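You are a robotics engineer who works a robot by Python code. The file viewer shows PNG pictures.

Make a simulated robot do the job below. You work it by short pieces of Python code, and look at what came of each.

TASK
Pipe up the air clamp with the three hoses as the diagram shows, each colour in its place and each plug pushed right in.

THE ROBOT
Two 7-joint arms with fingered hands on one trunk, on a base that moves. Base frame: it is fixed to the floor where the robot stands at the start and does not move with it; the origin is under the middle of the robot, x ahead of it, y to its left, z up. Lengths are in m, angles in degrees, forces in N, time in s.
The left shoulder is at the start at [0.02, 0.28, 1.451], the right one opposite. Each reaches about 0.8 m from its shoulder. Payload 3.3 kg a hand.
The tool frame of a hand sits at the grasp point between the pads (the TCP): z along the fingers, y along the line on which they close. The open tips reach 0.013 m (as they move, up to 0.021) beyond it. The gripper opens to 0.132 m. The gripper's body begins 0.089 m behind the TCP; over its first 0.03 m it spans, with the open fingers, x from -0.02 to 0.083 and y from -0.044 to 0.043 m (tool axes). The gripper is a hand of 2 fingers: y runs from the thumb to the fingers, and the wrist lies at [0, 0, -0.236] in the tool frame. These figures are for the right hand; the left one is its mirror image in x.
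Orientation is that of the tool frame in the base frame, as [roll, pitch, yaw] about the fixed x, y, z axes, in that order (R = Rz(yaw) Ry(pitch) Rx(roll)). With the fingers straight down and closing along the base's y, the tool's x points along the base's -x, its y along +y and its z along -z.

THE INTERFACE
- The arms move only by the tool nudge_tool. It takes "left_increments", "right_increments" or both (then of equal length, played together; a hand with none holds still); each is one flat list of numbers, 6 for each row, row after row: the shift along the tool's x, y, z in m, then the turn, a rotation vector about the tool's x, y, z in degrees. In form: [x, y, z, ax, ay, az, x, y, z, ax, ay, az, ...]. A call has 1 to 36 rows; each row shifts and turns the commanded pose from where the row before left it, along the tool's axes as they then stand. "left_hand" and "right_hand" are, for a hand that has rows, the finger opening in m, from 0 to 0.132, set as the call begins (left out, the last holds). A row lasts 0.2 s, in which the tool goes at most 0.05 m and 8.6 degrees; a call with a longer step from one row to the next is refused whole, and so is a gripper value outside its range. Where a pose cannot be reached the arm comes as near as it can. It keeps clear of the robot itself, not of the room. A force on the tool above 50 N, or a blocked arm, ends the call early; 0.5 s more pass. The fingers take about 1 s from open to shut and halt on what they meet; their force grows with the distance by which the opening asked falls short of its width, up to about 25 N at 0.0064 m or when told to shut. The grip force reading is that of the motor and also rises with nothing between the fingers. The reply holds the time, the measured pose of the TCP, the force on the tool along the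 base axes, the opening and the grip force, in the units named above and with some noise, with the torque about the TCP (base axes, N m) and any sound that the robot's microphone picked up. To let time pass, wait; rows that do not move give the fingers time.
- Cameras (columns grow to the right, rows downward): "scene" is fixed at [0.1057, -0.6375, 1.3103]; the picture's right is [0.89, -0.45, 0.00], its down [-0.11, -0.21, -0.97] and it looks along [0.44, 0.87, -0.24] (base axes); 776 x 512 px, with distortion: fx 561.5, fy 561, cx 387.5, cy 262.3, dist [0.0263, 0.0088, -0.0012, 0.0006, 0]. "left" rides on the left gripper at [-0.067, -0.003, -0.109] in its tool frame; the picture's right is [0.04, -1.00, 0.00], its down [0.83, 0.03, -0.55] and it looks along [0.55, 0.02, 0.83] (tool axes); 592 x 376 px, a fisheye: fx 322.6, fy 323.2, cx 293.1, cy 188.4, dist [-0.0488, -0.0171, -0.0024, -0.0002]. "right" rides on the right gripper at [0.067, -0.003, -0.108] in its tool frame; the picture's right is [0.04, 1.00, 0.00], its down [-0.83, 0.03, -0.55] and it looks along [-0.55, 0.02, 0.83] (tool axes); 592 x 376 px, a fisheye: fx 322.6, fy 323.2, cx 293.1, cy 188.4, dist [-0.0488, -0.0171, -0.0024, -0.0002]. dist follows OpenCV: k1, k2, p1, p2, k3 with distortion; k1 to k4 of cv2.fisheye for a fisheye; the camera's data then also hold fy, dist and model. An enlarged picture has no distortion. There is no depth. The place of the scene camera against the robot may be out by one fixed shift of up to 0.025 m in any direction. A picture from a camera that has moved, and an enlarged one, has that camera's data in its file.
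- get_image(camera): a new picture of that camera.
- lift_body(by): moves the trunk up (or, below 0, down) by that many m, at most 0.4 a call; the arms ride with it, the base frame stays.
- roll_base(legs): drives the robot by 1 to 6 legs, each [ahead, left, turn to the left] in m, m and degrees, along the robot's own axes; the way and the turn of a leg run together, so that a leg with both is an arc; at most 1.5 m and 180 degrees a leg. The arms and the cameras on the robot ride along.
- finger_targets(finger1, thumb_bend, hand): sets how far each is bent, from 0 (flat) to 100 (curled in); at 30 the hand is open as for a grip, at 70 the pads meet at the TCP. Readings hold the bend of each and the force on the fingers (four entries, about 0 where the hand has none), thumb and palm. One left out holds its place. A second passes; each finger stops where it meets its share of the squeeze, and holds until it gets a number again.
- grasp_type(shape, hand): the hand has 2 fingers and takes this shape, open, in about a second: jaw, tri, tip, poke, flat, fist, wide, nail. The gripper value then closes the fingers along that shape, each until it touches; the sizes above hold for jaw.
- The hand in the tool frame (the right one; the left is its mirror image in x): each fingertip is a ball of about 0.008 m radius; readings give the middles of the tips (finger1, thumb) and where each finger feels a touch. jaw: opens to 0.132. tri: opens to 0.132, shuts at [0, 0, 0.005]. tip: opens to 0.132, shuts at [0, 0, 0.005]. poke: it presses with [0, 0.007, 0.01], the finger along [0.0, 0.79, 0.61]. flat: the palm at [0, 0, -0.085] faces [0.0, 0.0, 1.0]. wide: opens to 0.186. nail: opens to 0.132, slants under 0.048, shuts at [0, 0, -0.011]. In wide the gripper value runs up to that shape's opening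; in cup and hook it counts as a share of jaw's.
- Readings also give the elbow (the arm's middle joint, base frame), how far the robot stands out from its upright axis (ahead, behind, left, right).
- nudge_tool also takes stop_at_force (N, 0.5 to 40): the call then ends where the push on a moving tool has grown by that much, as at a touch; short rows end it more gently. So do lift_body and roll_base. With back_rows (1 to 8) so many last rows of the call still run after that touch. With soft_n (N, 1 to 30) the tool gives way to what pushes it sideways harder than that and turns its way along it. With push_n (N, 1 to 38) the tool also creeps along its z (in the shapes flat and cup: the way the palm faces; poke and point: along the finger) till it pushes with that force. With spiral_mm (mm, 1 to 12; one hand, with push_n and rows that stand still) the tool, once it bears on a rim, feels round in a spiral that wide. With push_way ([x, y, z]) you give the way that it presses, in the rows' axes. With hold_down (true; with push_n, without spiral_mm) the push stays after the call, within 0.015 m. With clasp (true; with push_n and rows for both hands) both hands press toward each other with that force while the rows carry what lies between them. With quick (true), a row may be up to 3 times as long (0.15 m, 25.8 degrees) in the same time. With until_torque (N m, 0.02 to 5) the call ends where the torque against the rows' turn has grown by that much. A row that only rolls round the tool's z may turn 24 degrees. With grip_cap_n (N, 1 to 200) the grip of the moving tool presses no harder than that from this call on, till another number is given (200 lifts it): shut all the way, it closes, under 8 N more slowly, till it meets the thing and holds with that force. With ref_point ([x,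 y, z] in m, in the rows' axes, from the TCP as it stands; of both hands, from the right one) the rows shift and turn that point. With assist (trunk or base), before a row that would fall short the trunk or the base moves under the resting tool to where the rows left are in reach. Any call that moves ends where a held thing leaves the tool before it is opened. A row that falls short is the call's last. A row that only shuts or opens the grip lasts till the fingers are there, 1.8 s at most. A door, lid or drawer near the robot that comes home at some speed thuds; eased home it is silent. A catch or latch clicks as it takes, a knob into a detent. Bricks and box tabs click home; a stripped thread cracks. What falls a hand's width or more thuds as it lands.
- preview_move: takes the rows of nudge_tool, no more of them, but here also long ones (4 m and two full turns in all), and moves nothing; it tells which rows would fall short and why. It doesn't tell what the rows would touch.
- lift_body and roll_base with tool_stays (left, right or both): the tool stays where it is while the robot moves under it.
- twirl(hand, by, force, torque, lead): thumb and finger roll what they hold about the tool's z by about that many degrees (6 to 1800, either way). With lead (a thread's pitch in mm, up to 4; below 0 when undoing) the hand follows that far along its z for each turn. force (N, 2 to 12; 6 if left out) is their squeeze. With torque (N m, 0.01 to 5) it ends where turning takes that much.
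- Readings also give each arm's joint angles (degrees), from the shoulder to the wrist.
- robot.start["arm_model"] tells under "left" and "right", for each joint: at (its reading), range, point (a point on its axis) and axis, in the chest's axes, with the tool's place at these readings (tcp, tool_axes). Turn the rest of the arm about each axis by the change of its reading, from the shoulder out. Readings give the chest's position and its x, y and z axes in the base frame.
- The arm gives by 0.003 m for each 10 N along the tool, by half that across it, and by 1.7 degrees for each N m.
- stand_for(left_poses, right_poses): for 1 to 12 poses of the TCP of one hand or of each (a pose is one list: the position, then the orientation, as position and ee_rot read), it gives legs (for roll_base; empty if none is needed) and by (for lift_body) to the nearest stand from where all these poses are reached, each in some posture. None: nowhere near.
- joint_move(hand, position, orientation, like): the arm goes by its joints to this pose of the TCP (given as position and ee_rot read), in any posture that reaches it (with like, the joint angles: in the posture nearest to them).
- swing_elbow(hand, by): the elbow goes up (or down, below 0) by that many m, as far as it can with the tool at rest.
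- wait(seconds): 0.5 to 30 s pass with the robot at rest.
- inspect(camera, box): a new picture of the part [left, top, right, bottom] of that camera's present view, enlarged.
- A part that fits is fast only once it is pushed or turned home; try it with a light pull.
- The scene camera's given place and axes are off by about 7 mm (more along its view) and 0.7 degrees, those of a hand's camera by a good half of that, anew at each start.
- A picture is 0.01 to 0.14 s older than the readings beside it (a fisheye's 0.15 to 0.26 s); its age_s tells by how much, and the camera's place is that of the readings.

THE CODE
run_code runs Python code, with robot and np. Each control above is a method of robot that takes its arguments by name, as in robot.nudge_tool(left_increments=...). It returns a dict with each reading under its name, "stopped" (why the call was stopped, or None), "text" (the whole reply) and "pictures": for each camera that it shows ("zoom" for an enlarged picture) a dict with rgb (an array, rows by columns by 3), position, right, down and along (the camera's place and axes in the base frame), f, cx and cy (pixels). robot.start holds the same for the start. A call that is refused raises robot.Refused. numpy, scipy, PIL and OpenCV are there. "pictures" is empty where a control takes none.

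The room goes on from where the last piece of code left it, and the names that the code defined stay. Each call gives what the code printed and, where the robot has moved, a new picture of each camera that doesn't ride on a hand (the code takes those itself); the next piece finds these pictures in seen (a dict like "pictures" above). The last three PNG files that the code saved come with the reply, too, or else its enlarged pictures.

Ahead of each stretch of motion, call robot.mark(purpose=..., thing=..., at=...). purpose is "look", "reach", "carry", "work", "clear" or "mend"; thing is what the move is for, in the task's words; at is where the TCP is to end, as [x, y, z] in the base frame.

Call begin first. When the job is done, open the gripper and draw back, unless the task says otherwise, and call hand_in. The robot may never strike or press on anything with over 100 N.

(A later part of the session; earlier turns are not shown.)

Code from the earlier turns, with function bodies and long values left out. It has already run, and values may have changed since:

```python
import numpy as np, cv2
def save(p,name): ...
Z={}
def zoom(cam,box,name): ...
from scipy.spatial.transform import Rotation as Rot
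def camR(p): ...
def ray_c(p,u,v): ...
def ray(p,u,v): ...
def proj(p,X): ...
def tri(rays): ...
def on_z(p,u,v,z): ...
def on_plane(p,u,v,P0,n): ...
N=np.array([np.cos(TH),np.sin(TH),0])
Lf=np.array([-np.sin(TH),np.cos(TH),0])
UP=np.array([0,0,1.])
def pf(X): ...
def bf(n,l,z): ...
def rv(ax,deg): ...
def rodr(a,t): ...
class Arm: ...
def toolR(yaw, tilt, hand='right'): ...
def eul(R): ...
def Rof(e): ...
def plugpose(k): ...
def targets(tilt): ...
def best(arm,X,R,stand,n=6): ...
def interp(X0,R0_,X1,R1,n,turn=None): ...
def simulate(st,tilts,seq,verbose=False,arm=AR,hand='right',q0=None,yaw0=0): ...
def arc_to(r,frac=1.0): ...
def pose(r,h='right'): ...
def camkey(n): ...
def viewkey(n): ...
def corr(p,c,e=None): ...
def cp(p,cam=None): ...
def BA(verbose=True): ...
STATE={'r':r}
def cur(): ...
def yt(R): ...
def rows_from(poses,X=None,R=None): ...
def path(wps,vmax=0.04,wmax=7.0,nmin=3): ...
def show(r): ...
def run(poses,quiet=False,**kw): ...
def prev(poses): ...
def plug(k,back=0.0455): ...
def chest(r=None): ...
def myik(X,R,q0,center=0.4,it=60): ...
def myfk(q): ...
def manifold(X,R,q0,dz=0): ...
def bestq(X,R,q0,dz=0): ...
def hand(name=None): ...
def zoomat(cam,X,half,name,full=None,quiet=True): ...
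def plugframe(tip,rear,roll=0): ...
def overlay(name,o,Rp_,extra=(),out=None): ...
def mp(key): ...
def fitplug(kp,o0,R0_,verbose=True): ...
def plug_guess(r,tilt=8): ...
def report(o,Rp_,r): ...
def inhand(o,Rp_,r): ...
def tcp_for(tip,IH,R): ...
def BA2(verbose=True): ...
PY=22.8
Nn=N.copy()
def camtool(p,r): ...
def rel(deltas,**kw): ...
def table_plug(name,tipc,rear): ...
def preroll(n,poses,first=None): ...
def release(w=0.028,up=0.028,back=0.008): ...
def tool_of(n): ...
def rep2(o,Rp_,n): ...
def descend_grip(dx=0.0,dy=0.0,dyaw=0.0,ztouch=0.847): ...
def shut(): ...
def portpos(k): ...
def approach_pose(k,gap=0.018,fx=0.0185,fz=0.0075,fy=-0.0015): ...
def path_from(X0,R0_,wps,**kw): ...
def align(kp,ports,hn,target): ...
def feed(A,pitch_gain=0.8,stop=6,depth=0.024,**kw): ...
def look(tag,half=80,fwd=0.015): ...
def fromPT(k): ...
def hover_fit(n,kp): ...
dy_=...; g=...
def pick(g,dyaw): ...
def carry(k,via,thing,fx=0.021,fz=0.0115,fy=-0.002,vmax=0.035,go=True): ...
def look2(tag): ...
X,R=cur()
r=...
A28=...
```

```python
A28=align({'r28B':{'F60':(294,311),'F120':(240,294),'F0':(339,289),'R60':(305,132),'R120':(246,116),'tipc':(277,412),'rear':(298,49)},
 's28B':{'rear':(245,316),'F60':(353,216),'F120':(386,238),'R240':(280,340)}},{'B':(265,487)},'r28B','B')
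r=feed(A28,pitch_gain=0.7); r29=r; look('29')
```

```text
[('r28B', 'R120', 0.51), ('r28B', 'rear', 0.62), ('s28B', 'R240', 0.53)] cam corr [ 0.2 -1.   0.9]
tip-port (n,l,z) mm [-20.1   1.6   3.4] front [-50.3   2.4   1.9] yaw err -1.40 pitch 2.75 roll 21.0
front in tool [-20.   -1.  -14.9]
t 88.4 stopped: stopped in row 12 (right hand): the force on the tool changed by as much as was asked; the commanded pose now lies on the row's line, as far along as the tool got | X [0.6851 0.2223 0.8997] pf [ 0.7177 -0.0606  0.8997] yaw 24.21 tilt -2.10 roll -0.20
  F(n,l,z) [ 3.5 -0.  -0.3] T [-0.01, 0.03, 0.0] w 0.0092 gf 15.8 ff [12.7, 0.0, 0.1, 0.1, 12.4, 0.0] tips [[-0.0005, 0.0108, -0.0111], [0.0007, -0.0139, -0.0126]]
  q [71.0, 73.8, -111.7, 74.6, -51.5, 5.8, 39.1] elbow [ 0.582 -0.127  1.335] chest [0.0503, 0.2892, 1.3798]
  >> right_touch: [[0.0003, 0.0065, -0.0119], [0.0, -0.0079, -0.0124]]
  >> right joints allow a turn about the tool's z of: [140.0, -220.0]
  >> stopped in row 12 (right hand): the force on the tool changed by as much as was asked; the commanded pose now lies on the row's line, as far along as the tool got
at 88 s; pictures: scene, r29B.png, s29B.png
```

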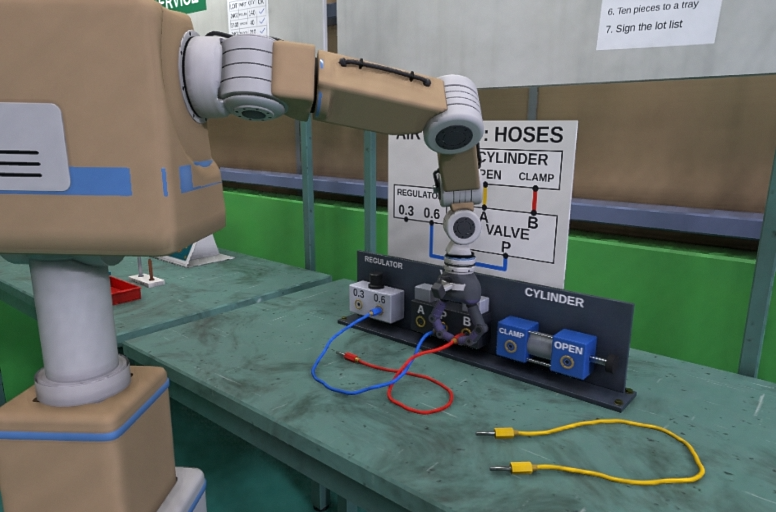

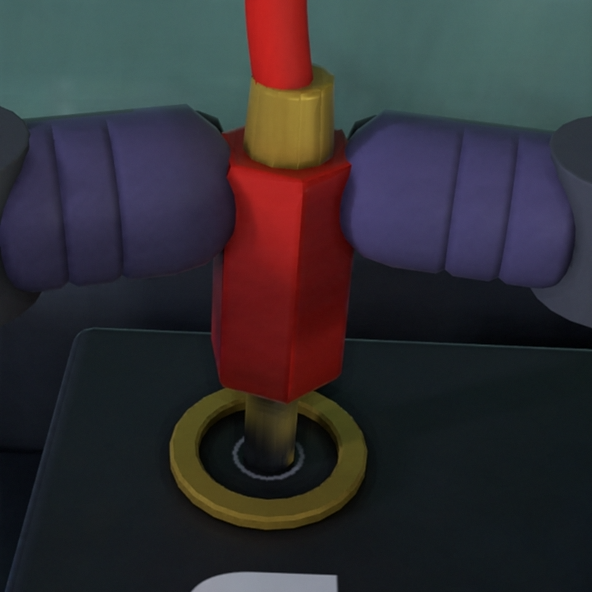

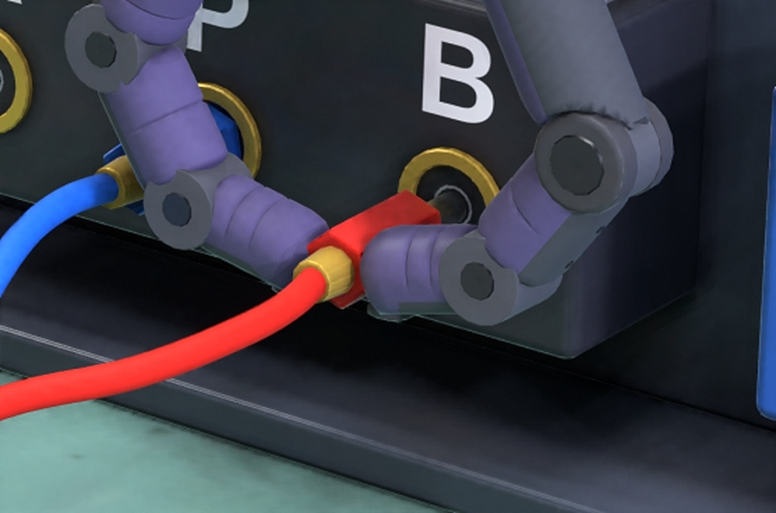

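```python
r=rel([(0.002,0,0)]*16,stop_at_force=26,grip_cap_n=25); r30=r; look('30',fwd=0.008)
```

```text
t 92.1 stopped: None | X [0.7057 0.2289 0.8996] pf [ 0.7393 -0.0625  0.8996] yaw 24.22 tilt -2.50 roll -0.50
  F(n,l,z) [-22.3   1.9   1.3] T [0.1, -0.22, -0.02] w 0.0077 gf 25.0 ff [23.8, 0.1, 0.0, 0.1, 22.0, 0.1] tips [[-0.0005, 0.0108, -0.0111], [-0.0002, -0.0114, -0.0128]]
  q [70.6, 68.2, -112.0, 63.2, -52.8, 11.4, 35.2] elbow [ 0.591 -0.099  1.321] chest [0.045, 0.2862, 1.3793]
  >> right_touch: [[0.0004, 0.0062, -0.0116], [0.0004, -0.0071, -0.0123]]
  >> right joints allow a turn about the tool's z of: [150.0, -220.0]
  >> heard: snap
at 92 s; pictures: scene, r30B.png, s30B.png
```

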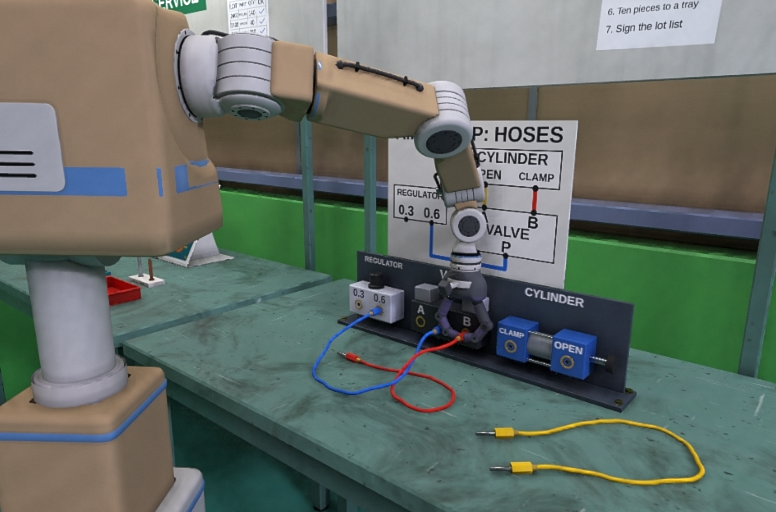

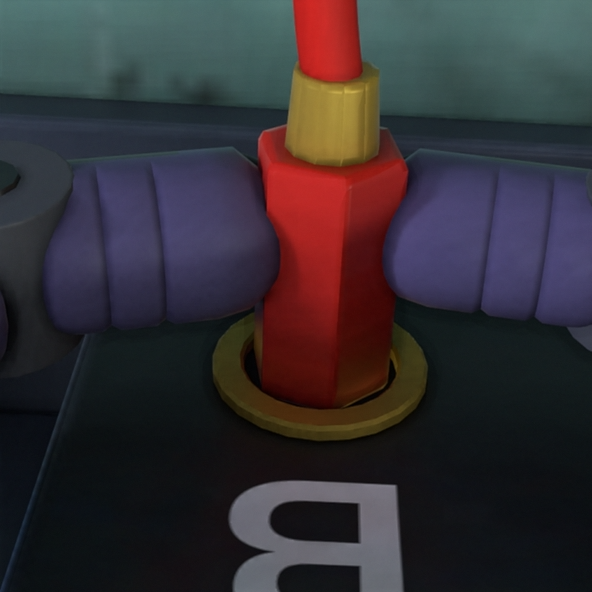

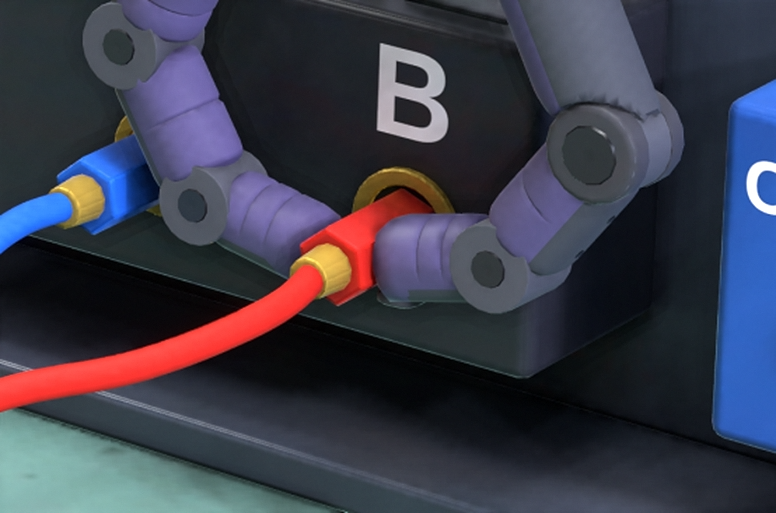

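```python
def pullcheck(name,back=0.0135):
    robot.mark(purpose='work',thing='light pull on '+name,at=[float(v) for v in cur()[0]-N*0.002])
    return rel([(-back*0.3,0,0),(-back*0.37,0,0),(-back*0.25,0,0),(-back*0.08,0,0),(0,0,0),(0,0,0)])
r=pullcheck('red plug in port B'); r31=r
X,R=cur(); zoomat('right',X+N*0.008+UP*0.010,80,'r31B')
zoom('scene',[305,330,390,386],'s31R2'); hand('r31')
```

```text
t 93.4 stopped: None | X [0.7045 0.229  0.9009] pf [ 0.7382 -0.0619  0.9009] yaw 24.11 tilt -2.20 roll -0.30
  F(n,l,z) [ 3.5 -1.7 -0.7] T [-0.04, -0.01, 0.03] w 0.0077 gf 24.9 ff [22.6, 0.1, 0.0, 0.0, 23.9, 0.0] tips [[-0.0005, 0.0108, -0.0111], [0.0001, -0.013, -0.0135]]
  q [70.8, 70.4, -111.2, 67.3, -52.5, 9.1, 36.5] elbow [ 0.588 -0.112  1.329] chest [0.0509, 0.2891, 1.379]
  >> left_mean force: [-0.4, -0.04, -0.06]
  >> right_mean force: [3.53, -0.21, 0.38]
  >> right_touch: [[-0.0003, 0.0064, -0.0119], [0.0003, -0.0074, -0.0121]]
  >> right joints allow a turn about the tool's z of: [140.0, -220.0]
s31R2 {'position': array([ 0.1057, -0.6375,  1.3103]), 'right': array([ 0.8935, -0.4491,  0.    ]), 'down': array([-0.1077, -0.2142, -0.9708]), 'along': array([ 0.436 ,  0.8674, -0.2397]), 'f': 5130.4, 'cx': 753.5, 'cy': -618.3, 'age_s': 0.04, 'rgb': (513, 776, 3)}
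at 93 s; pictures: scene, r31B.png, s31R2.png, r31.png
```

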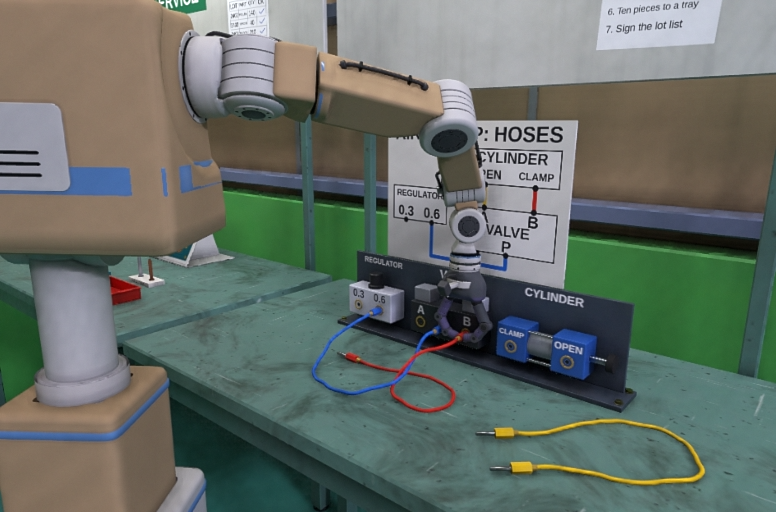

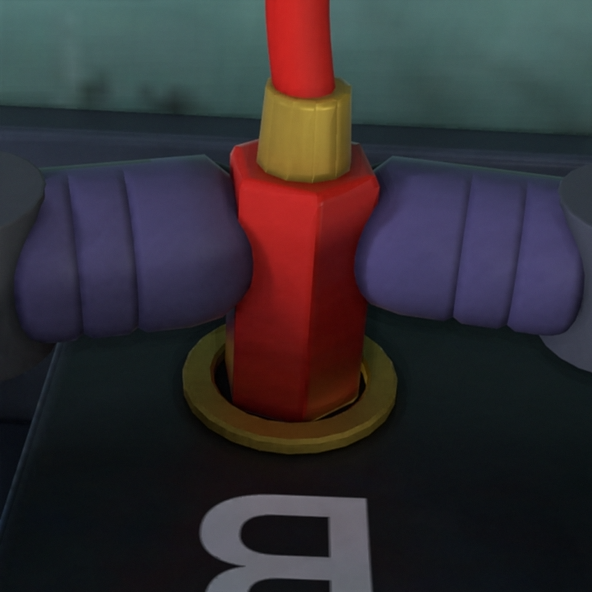

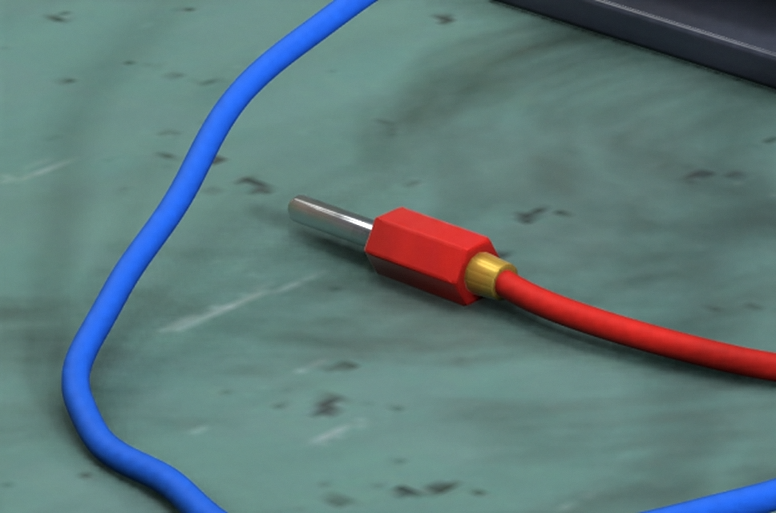

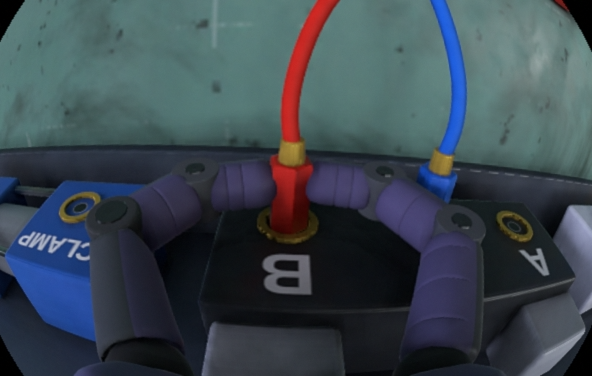

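```python
or2,Rr2,yr2=table_plug('s31R2',(300,209),(507,283))
p=cp(Z['s31R2'])
for uv,z in [((350,10),0.885),((240,90),0.865),((180,195),0.855),((120,285),0.855),((76,370),0.855),((105,450),0.855),((200,505),0.855),((740,500),0.855)]: print(pf(on_z(p,*uv,z)).round(3))
G=or2-Rr2[:,0]*0.018; print(pf(G))
```

```text
len 0.0638 (want 0.0625) front [0.514  0.3573 0.8585] [0.6123 0.1302 0.8585] yaw 113.2
[0.66  0.189 0.885]
[0.643 0.209 0.865]
[0.606 0.191 0.855]
[0.562 0.164 0.855]
[0.525 0.138 0.855]
[0.503 0.105 0.855]
[0.498 0.072 0.855]
[ 0.571 -0.009  0.855]
[0.6124 0.1122 0.8585]
at 93 s; pictures: none, as the robot has not moved
```

```python
release(w=0.019,back=0.012,up=0.03)
yw=yr2
robot.mark(purpose='reach',thing='second red hose plug',at=[float(G[0]),float(G[1]),0.846])
pp=path([(bf(0.635,0.06,0.928),85,0),(np.r_[G[:2],0.875],yw,0)],vmax=0.04)
pv=robot.preview_move(right_increments=rows_from(pp))['text']; print(pv)
if 'every row' in pv:
    r=run(pp,right_hand=0.028); r32=r
    zoomat('right',G+Rr2[:,0]*0.008,80,'r32B'); zoomat('scene',G+UP*0.01,25,'s32B')
```

```text
t 94.9 stopped: None | X [0.6913 0.222  0.9315] pf [ 0.7233 -0.0632  0.9315] yaw 24.21 tilt -2.20 roll -0.30
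  F(n,l,z) [ 0.4 -0.4  0. ] T [-0.02, -0.01, 0.01] w 0.0182 gf 0.1 ff [0.0, 0.0, 0.0, 0.0, 0.0, 0.0] tips [[0.0001, 0.0172, -0.0096], [0.0005, -0.0178, -0.0116]]
  q [75.3, 76.3, -109.1, 76.3, -58.3, 5.1, 37.3] elbow [ 0.576 -0.131  1.348] chest [0.0502, 0.2885, 1.378]
  >> right joints allow a turn about the tool's z of: [140.0, -210.0]
every row is in reach
right fingertips at the last pose, as now bent (base frame): [[0.506, 0.337, 0.884], [0.538, 0.351, 0.886]]
t 98.5 stopped: None | X [0.5221 0.3424 0.874 ] pf [0.614  0.1133 0.874 ] yaw 113.20 tilt -0.10 roll -0.00
  F(n,l,z) [-0.1 -0.4  0.5] T [-0.03, 0.02, 0.0] w 0.0268 gf 0.1 ff [0.1, 0.1, 0.0, 0.0, 0.0, 0.0] tips [[0.0007, 0.0216, -0.0111], [0.0002, -0.0228, -0.0116]]
  q [71.7, 55.6, -116.8, 100.8, -49.8, -17.6, -12.0] elbow [ 0.613 -0.044  1.31 ] chest [0.0489, 0.29, 1.3801]
  >> right joints allow a turn about the tool's z of: [190.0, -170.0]
at 99 s; pictures: scene, r32B.png, s32B.png
```

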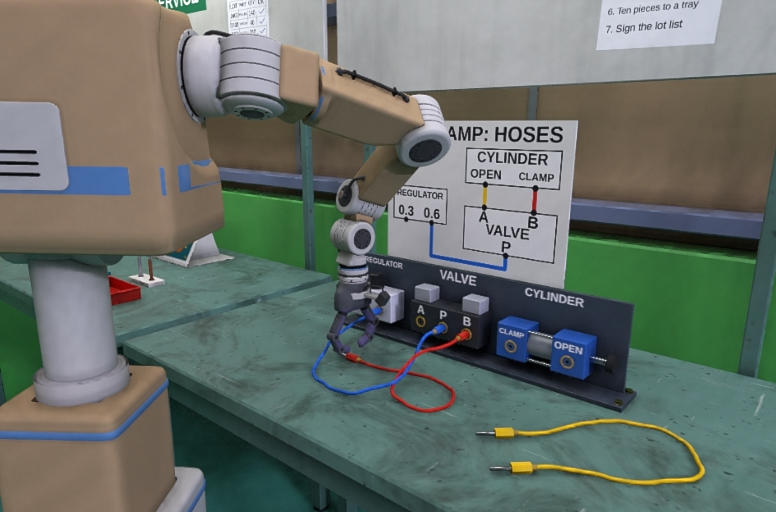

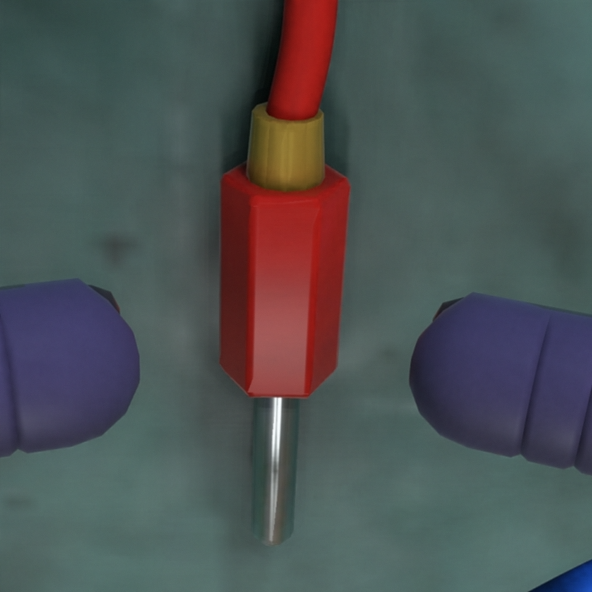

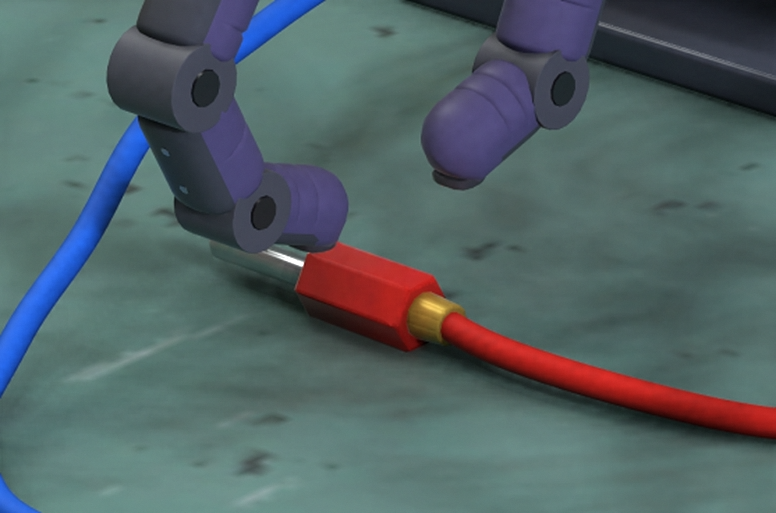

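```python
g,dy_=hover_fit('r32B',{'F60':(308,397),'F120':(248,395),'F0':(337,367),'F180':(220,363),'R0':(350,181),'R180':(221,177),'R60':(318,202),'R120':(252,199),'tipc':(273,524),'rear':(288,110)})
r=pick(g,dy_); r33=r; X,R=cur()
zoomat('right',X+UP*0.012-R[:,0]*0.008,85,'r33B'); zoom('scene',[295,300,475,420],'s33R')
```

```text
front in tool [-16.    1.6  15.4] grip pt [ 2.   1.5 15.3] yaw in tool 0.22 pitch -0.1 z 0.8582
t 101.0 stopped: stopped in row 10 (right hand): the force on the tool changed by as much as was asked; the commanded pose now lies on the row's line, as far along as the tool got | X [0.5209 0.3417 0.8468] pf [0.6126 0.1131 0.8468] yaw 113.20 tilt -0.00 roll -0.00
  F(n,l,z) [-1.5 -0.4  0.6] T [0.04, 0.01, 0.04] w 0.0274 gf 0.1 ff [1.1, 0.0, 0.0, 0.0, 0.3, 0.0] tips [[0.0007, 0.0216, -0.0111], [0.0002, -0.0228, -0.0116]]
  q [67.4, 53.1, -117.0, 95.8, -45.5, -17.7, -14.4] elbow [ 0.608 -0.035  1.294] chest [0.0486, 0.29, 1.3801]
  >> right_touch: [[-0.0009, 0.0175, -0.003], [0.0003, -0.0227, -0.0032]]
  >> right joints allow a turn about the tool's z of: [200.0, -160.0]
  >> stopped in row 10 (right hand): the force on the tool changed by as much as was asked; the commanded pose now lies on the row's line, as far along as the tool got
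t 102.5 stopped: None | X [0.5219 0.3408 0.8466] pf [0.6132 0.1119 0.8466] yaw 113.20 tilt 0.00 roll -0.10
  F(n,l,z) [0.9 0.6 3.9] T [0.02, -0.05, 0.03] w 0.0124 gf 16.0 ff [12.5, 0.1, 0.0, 0.0, 14.7, 0.0] tips [[0.0003, 0.0117, -0.0138], [-0.0001, -0.0148, -0.0123]]
  q [67.2, 53.1, -117.0, 95.4, -45.2, -17.6, -14.8] elbow [ 0.61  -0.033  1.293] chest [0.0484, 0.29, 1.3802]
  >> left_mean force: [0.19, -0.18, -0.19]
  >> right_mean force: [-0.02, -0.05, 2.46]
  >> right_touch: [[-0.0004, 0.0063, -0.0147], [0.0002, -0.0107, -0.0105]]
  >> right joints allow a turn about the tool's z of: [200.0, -160.0]
s33R {'position': array([ 0.1057, -0.6375,  1.3103]), 'right': array([ 0.8935, -0.4491,  0.    ]), 'down': array([-0.1077, -0.2142, -0.9708]), 'along': array([ 0.436 ,  0.8674, -0.2397]), 'f': 2402.6, 'cx': 398.8, 'cy': -161.6, 'age_s': 0.031, 'rgb': (513, 776, 3)}
at 103 s; pictures: scene, r33B.png, s33R.png
```

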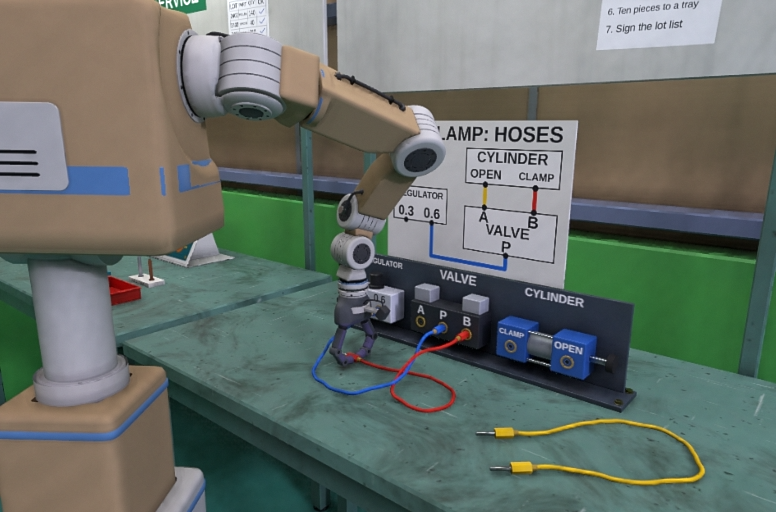

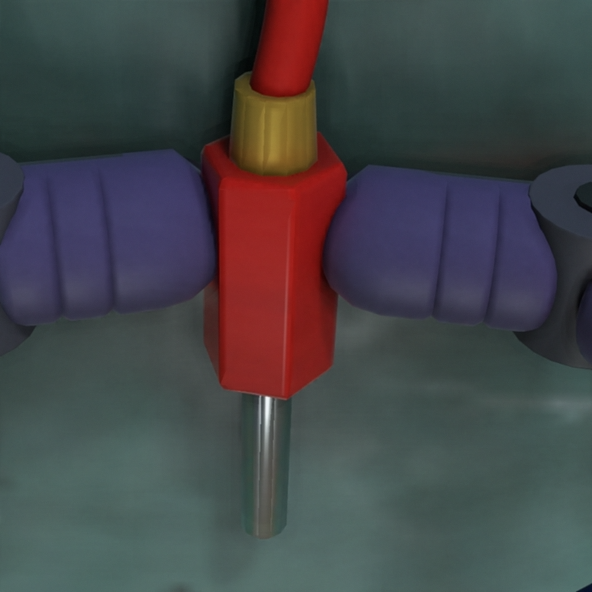

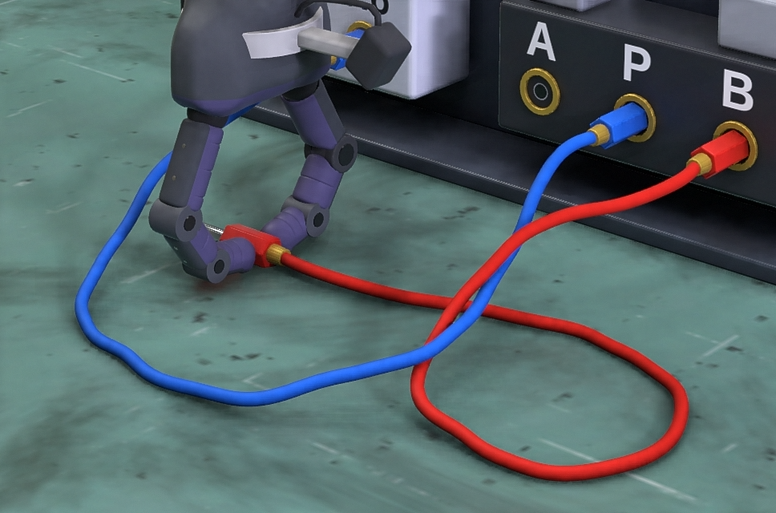

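```python
X,R=cur()
r=carry('CL',[(X+bf(0.0,-0.012,0.05),108,0),(bf(0.60,-0.02,0.93),65,0),(bf(0.625,-0.14,0.92),28,0)],'red hose plug to cylinder port CLAMP',fx=0.018,fz=0.0145,fy=-0.0015,vmax=0.03)
if r: r34=r; look2('34'); zoom('scene',[295,290,545,455],'s34R')
```

```text
20 every row is in reach
right fingertips at the last pose, as now bent (base frame): [[0.692, 0.132, 0.908], [0.702, 0.108, 0.908]]
t 106.9 stopped: None | X [0.6969 0.1214 0.8965] pf [ 0.6895 -0.1581  0.8965] yaw 22.70 tilt -0.20 roll 0.20
  F(n,l,z) [-0.2  0.9 -0.2] T [0.02, 0.0, -0.08] w 0.0067 gf 16.1 ff [12.4, 0.0, 0.1, 0.0, 12.4, 0.0] tips [[-0.0005, 0.0115, -0.0115], [0.0005, -0.0127, -0.0122]]
  q [64.0, 85.2, -114.0, 74.6, -40.6, 9.9, 31.5] elbow [ 0.544 -0.17   1.348] chest [0.0499, 0.2882, 1.3794]
  >> right_touch: [[0.0009, 0.0039, -0.0106], [0.0016, -0.008, -0.0108]]
  >> right joints allow a turn about the tool's z of: [140.0, -200.0]
s34R {'position': array([ 0.1057, -0.6375,  1.3103]), 'right': array([ 0.8935, -0.4491,  0.    ]), 'down': array([-0.1077, -0.2142, -0.9708]), 'along': array([ 0.436 ,  0.8674, -0.2397]), 'f': 1746.1, 'cx': 287.5, 'cy': -85.9, 'age_s': 0.027, 'rgb': (513, 776, 3)}
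at 107 s; pictures: scene, r34B.png, s34B.png, s34R.png
```

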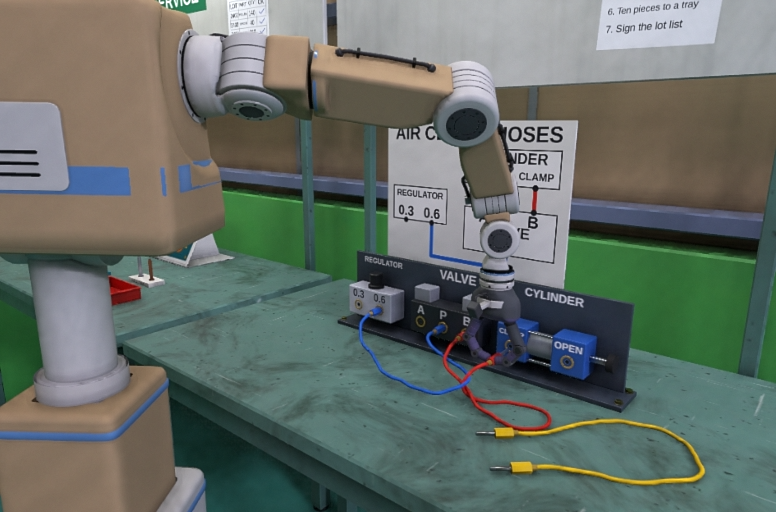

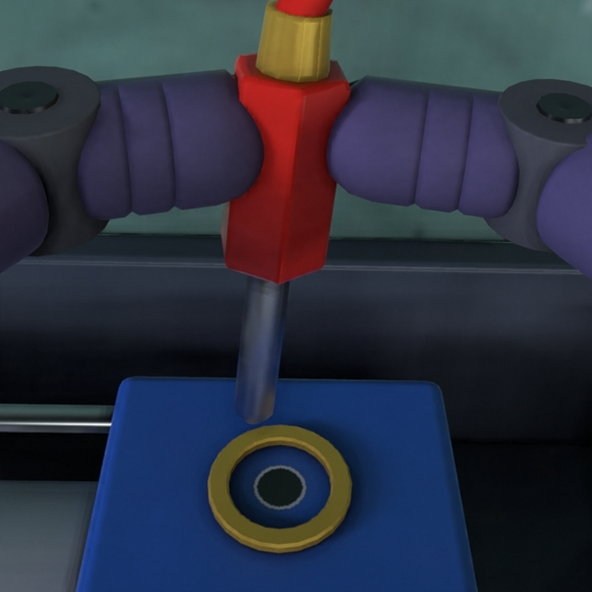

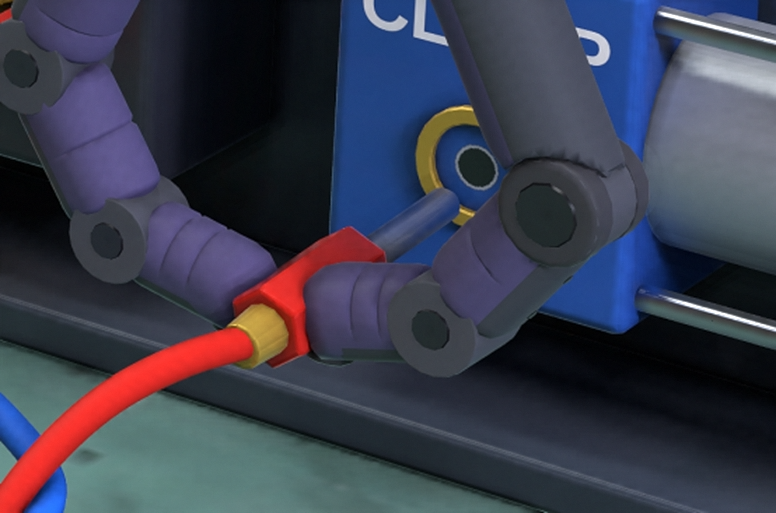

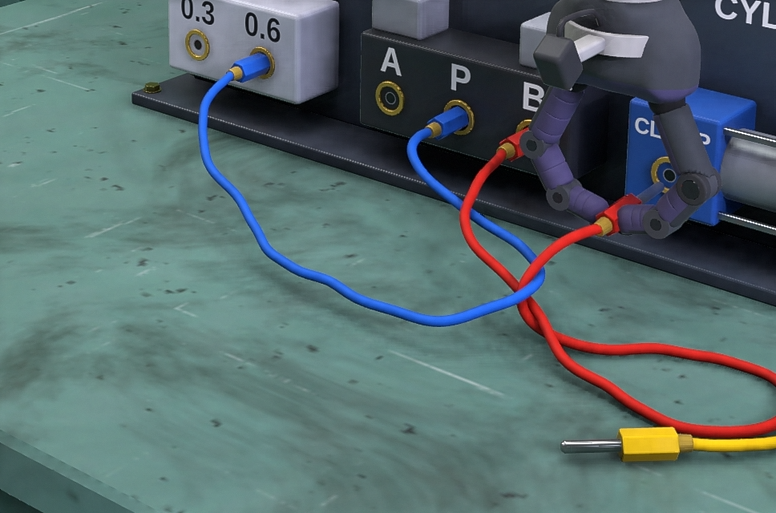

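```python
A34=align({'r34B':{'F60':(279,284),'F120':(224,264),'F0':(324,264),'R60':(306,88),'R120':(238,76),'R0':(350,84),'tipc':(255,402),'rear':(302,4)},
 's34B':{'rear':(240,347),'F60':(349,227),'F120':(382,250),'R240':(275,366),'tipc':(443,203)}},{'CL':(280,487)},'r34B','CL')
overlay('s34B',A34['o'],A34['R'],[portpos('CL')])
```

```text
[('r34B', 'R60', 0.55)] cam corr [ 0.5 -0.3  0.4]
tip-port (n,l,z) mm [-17.9  -4.6   0.7] front [-47.7  -2.2  -3.2] yaw err -4.47 pitch 7.44 roll 21.6
front in tool [-16.1  -2.6 -15. ]
at 107 s; pictures: ov_s34B.png
```

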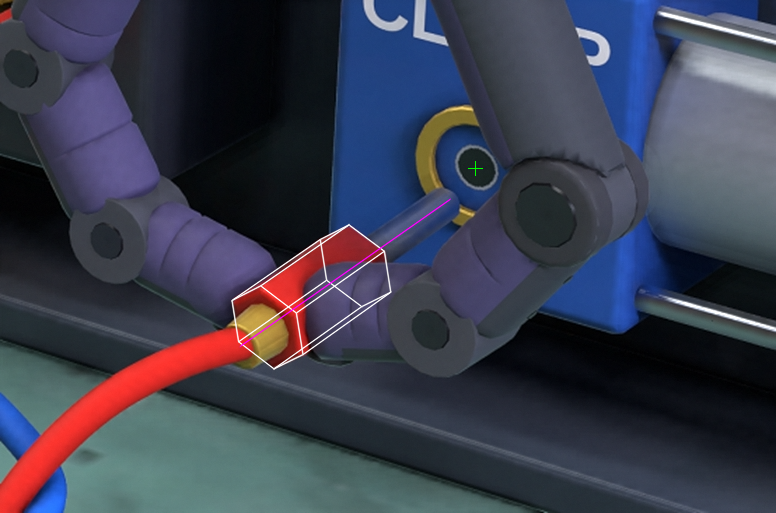

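```python
r=feed(A34,pitch_gain=0.65); r35=r; look('35')
```

```text
t 109.9 stopped: stopped in row 11 (right hand): the force on the tool changed by as much as was asked; the commanded pose now lies on the row's line, as far along as the tool got | X [0.7232 0.1326 0.8995] pf [ 0.7181 -0.158   0.8995] yaw 27.45 tilt -4.60 roll 0.60
  F(n,l,z) [-1.   0.3  0.1] T [0.02, -0.01, -0.03] w 0.0067 gf 16.0 ff [12.9, 0.1, 0.1, 0.1, 13.0, 0.0] tips [[-0.0005, 0.0115, -0.0115], [0.0004, -0.0118, -0.0131]]
  q [65.7, 75.7, -114.6, 56.7, -48.4, 21.1, 21.4] elbow [ 0.57  -0.135  1.329] chest [0.0498, 0.2883, 1.3794]
  >> right_touch: [[0.0013, 0.0049, -0.0119], [0.0003, -0.0073, -0.0108]]
  >> right joints allow a turn about the tool's z of: [170.0, -200.0]
  >> stopped in row 11 (right hand): the force on the tool changed by as much as was asked; the commanded pose now lies on the row's line, as far along as the tool got
at 110 s; pictures: scene, r35B.png, s35B.png
```

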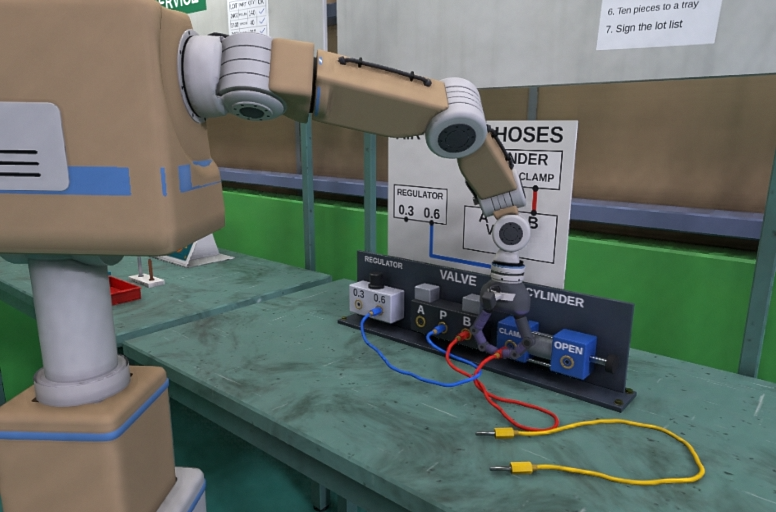

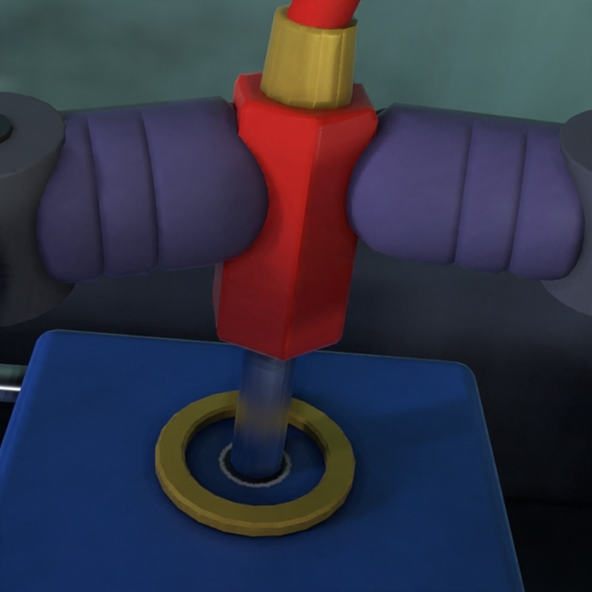

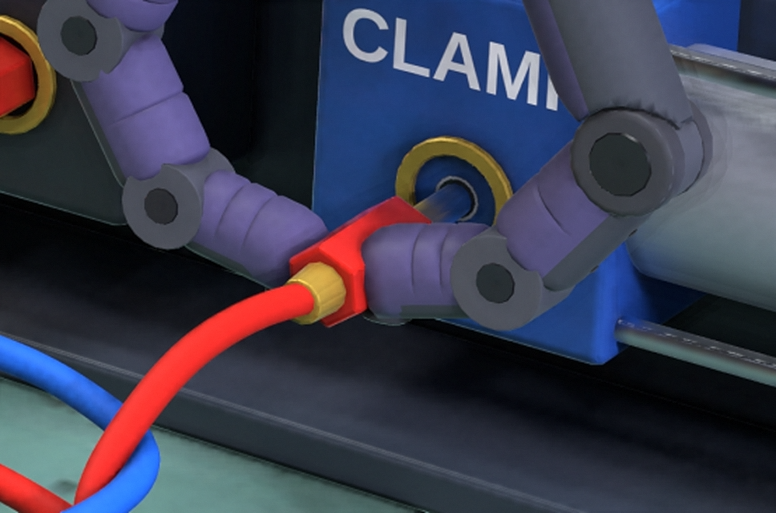

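```python
A35=align({'r35B':{'F60':(284,360),'F120':(217,339),'F0':(343,339),'R60':(320,121),'R120':(236,108),'R0':(379,113),'rear':(317,17)},
 's35B':{'rear':(302,301),'F60':(396,197),'F120':(428,220),'R240':(327,326)}},{'CL':(255,462)},'r35B','CL')
overlay('s35B',A35['o'],A35['R'],[portpos('CL')])
```

```text
[('r35B', 'R120', 0.51)] cam corr [ 1.5 -0.6  0.5]
tip-port (n,l,z) mm [10.5  0.2 -0.6] front [-19.7   0.5  -1.5] yaw err -0.56 pitch 1.66 roll 21.5
front in tool [-15.9  -2.7 -15.1]
at 110 s; pictures: ov_s35B.png
```

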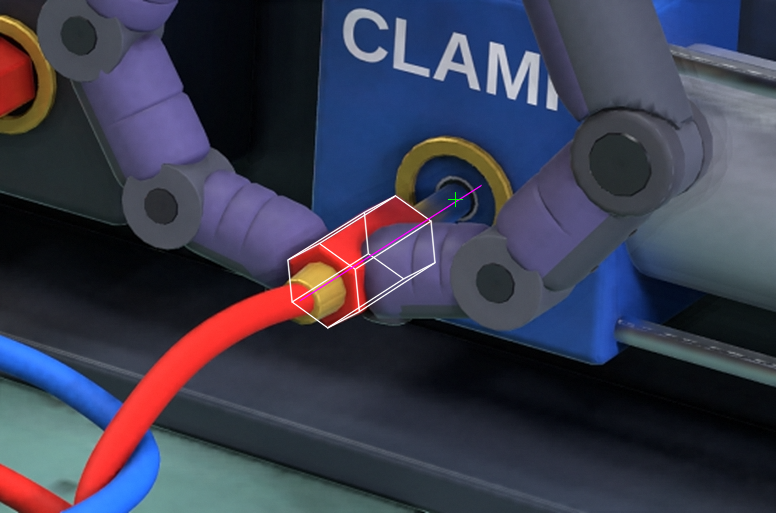

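```python
def pushhome(A,dyaw=0,dtilt=0,extra=0.0125,stop=25,name=''):
    X,Rt=A['X'],A['Rt']; gp=A['o']-A['R'][:,0]*0.016; e=pf(gp-portpos(A['target'])); togo=-pf(A['o']-portpos(A['target']))[0]
    n=int(round((togo+extra)/0.002)); dR=Rot.from_matrix(rv(Lf,-dtilt)@rv(UP,dyaw)).as_rotvec(); poses=[]
    for i in range(1,n+1):
        s=min(1,i/4); s2=np.clip((i-3)/7,0,1); Q=Rot.from_rotvec(dR*s2).as_matrix()
        poses.append((gp+bf(0.002*i,-e[1]*s,-e[2]*s)+Q@(X-gp),Q@Rt))
    robot.mark(purpose='work',thing='push plug home in port '+A['target'],at=[float(v) for v in cur()[0]+N*togo])
    r=robot.nudge_tool(right_increments=rows_from(poses,X,Rt),stop_at_force=stop,grip_cap_n=25); STATE['r']=r; show(r); return r
r=pushhome(A35,dyaw=-3.5,dtilt=3.5,extra=0.012); r36=r; look('36',fwd=0.008)
```

```text
t 113.3 stopped: None | X [0.7441 0.1421 0.9014] pf [ 0.741  -0.1574  0.9014] yaw 23.90 tilt -1.80 roll 0.10
  F(n,l,z) [-22.2   0.4   2.9] T [0.07, -0.18, -0.05] w 0.0058 gf 24.8 ff [22.1, 0.0, 0.0, 0.0, 22.8, 0.0] tips [[-0.0006, 0.0098, -0.0121], [-0.0007, -0.0115, -0.0122]]
  q [64.3, 72.4, -113.5, 49.8, -47.2, 23.1, 23.6] elbow [ 0.578 -0.123  1.321] chest [0.0452, 0.2869, 1.379]
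  >> right_touch: [[-0.0005, 0.0047, -0.0122], [-0.0009, -0.009, -0.0121]]
  >> right joints allow a turn about the tool's z of: [210.0, -210.0]
  >> heard: snap
at 113 s; pictures: scene, r36B.png, s36B.png
```

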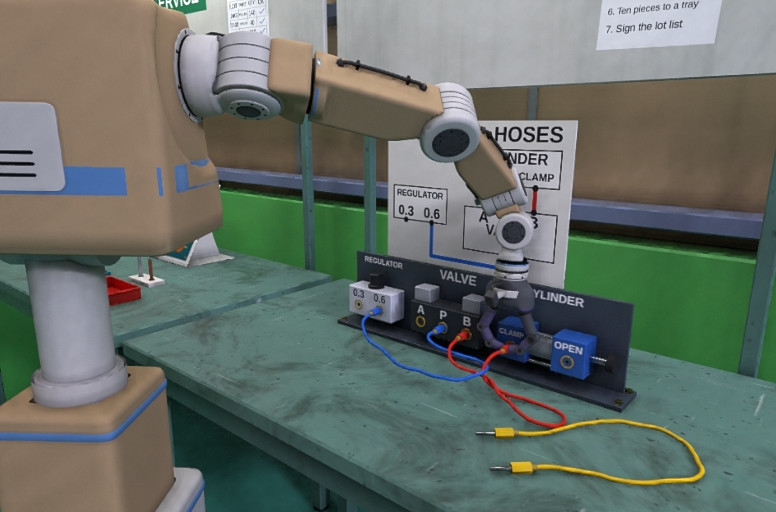

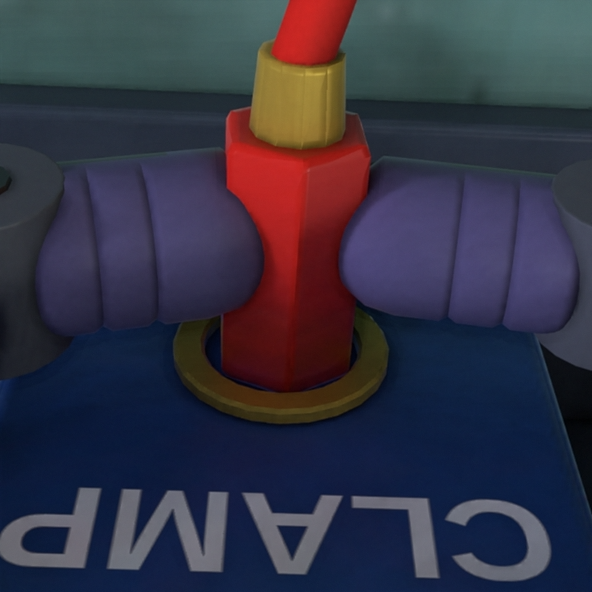

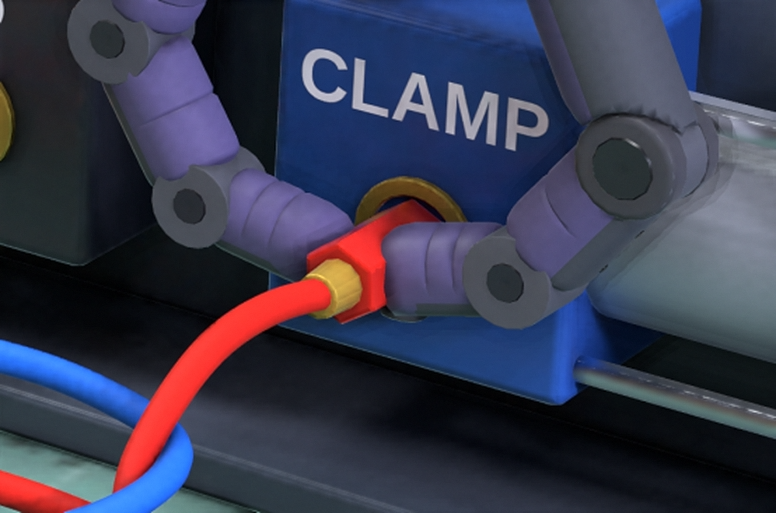

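```python
r=pullcheck('red plug in port CLAMP',back=0.0125); r37=r
X,R=cur(); zoomat('right',X+N*0.008+UP*0.010,80,'r37B')
zoom('scene',[345,290,595,455],'s37R'); zoom('scene',[465,395,595,485],'s37Y')
```

```text
t 114.6 stopped: None | X [0.7414 0.1413 0.9003] pf [ 0.7382 -0.157   0.9003] yaw 24.09 tilt -1.50 roll 0.50
  F(n,l,z) [-2.  -2.3  2.9] T [0.02, 0.0, -0.01] w 0.0055 gf 25.2 ff [22.6, 0.1, 0.0, 0.0, 25.7, 0.1] tips [[-0.0006, 0.0098, -0.0121], [-0.0007, -0.0115, -0.0122]]
  q [64.5, 74.6, -112.6, 53.6, -46.8, 20.9, 24.2] elbow [ 0.573 -0.134  1.327] chest [0.0502, 0.2883, 1.3792]
  >> left_mean force: [-0.2, 0.25, 0.01]
  >> right_mean force: [-0.2, -3.2, 2.5]
  >> right_touch: [[-0.0005, 0.0046, -0.0121], [-0.0004, -0.0088, -0.0121]]
  >> right joints allow a turn about the tool's z of: [160.0, -210.0]
s37R {'position': array([ 0.1057, -0.6375,  1.3103]), 'right': array([ 0.8935, -0.4491,  0.    ]), 'down': array([-0.1077, -0.2142, -0.9708]), 'along': array([ 0.436 ,  0.8674, -0.2397]), 'f': 1748.2, 'cx': 132.4, 'cy': -86.3, 'age_s': 0.039, 'rgb': (513, 776, 3)}
s37Y {'position': array([ 0.1057, -0.6375,  1.3103]), 'right': array([ 0.8935, -0.4491,  0.    ]), 'down': array([-0.1077, -0.2142, -0.9708]), 'along': array([ 0.436 ,  0.8674, -0.2397]), 'f': 3206.5, 'cx': -421.7, 'cy': -755.4, 'age_s': 0.039, 'rgb': (513, 776, 3)}
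at 115 s; pictures: scene, r37B.png, s37R.png, s37Y.png
```

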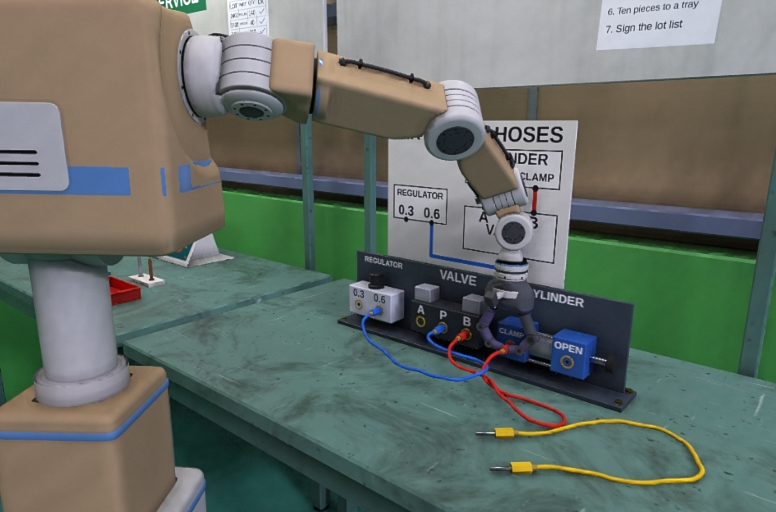

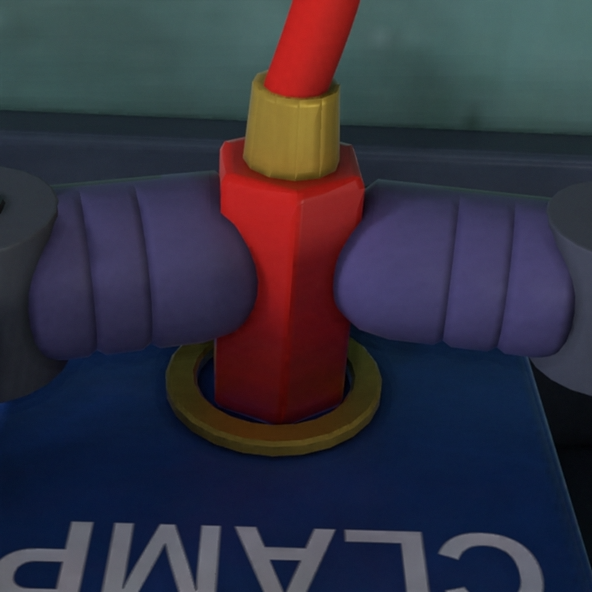

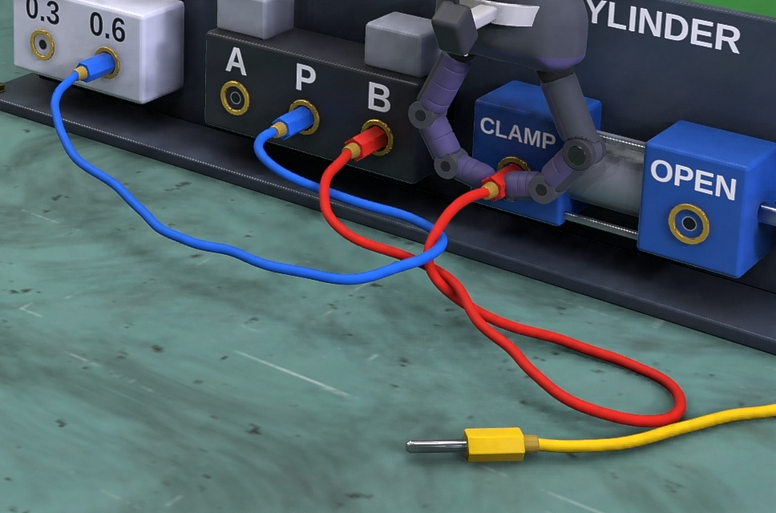

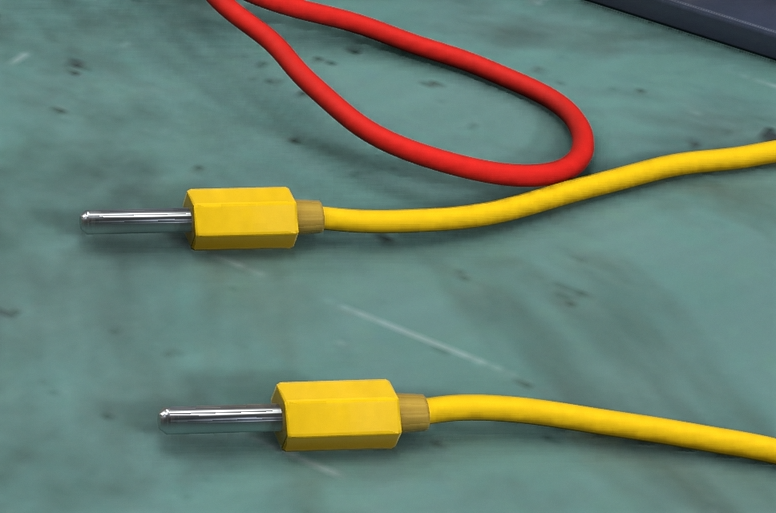

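```python
r=rel([(-0.002,0.0005,-0.0005),(-0.0015,0.0005,-0.0005),(0,0,0),(0,0,0)]); r38=r
X,R=cur(); zoomat('right',X+N*0.008+UP*0.010,80,'r38B')
oy2,Ry2,yy2=table_plug('s37Y',(92,223),(322,217))
oy1,Ry1,yy1=table_plug('s37Y',(172,421),(428,412))
p=cp(Z['s37Y']); G=oy2-Ry2[:,0]*0.019
for uv in [(230,10),(280,50),(330,100),(400,150),(460,168),(520,178)]: print((Ry2.T@(on_z(p,*uv,0.855)-G)*1000).round(0))
print('y1 in y2 frame',(Ry2.T@(oy1-G)*1000).round(0))
```

```text
t 115.5 stopped: None | X [0.7425 0.1419 0.902 ] pf [ 0.7395 -0.1569  0.902 ] yaw 23.99 tilt -1.20 roll 0.40
  F(n,l,z) [ 8.5 -4.   0.5] T [-0.04, 0.15, 0.01] w 0.0055 gf 25.3 ff [21.9, 0.1, 0.0, 0.0, 26.1, 0.0] tips [[-0.0006, 0.0098, -0.0121], [0.0005, -0.0121, -0.0123]]
  q [64.7, 75.7, -112.1, 55.7, -46.7, 19.6, 24.5] elbow [ 0.572 -0.135  1.332] chest [0.0522, 0.2881, 1.3796]
  >> left_mean force: [0.16, 0.13, -0.11]
  >> right_mean force: [8.72, -0.93, 2.44]
  >> right_touch: [[-0.0007, 0.0043, -0.0121], [-0.0003, -0.0095, -0.0128]]
  >> right joints allow a turn about the tool's z of: [160.0, -210.0]
len 0.0627 (want 0.0625) front [ 0.6015 -0.0164  0.8585] [ 0.5482 -0.2482  0.8585] yaw 156.2
len 0.0630 (want 0.0625) front [ 0.566  -0.0986  0.8585] [ 0.4835 -0.3102  0.8585] yaw 156.8
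[ -23. -126.   -4.]
[ -32. -100.   -4.]
[-38. -69.  -4.]
[-50. -40.  -4.]
[-64. -29.  -4.]
[-79. -23.  -4.]
y1 in y2 frame [18. 90.  0.]
at 116 s; pictures: scene, r38B.png
```

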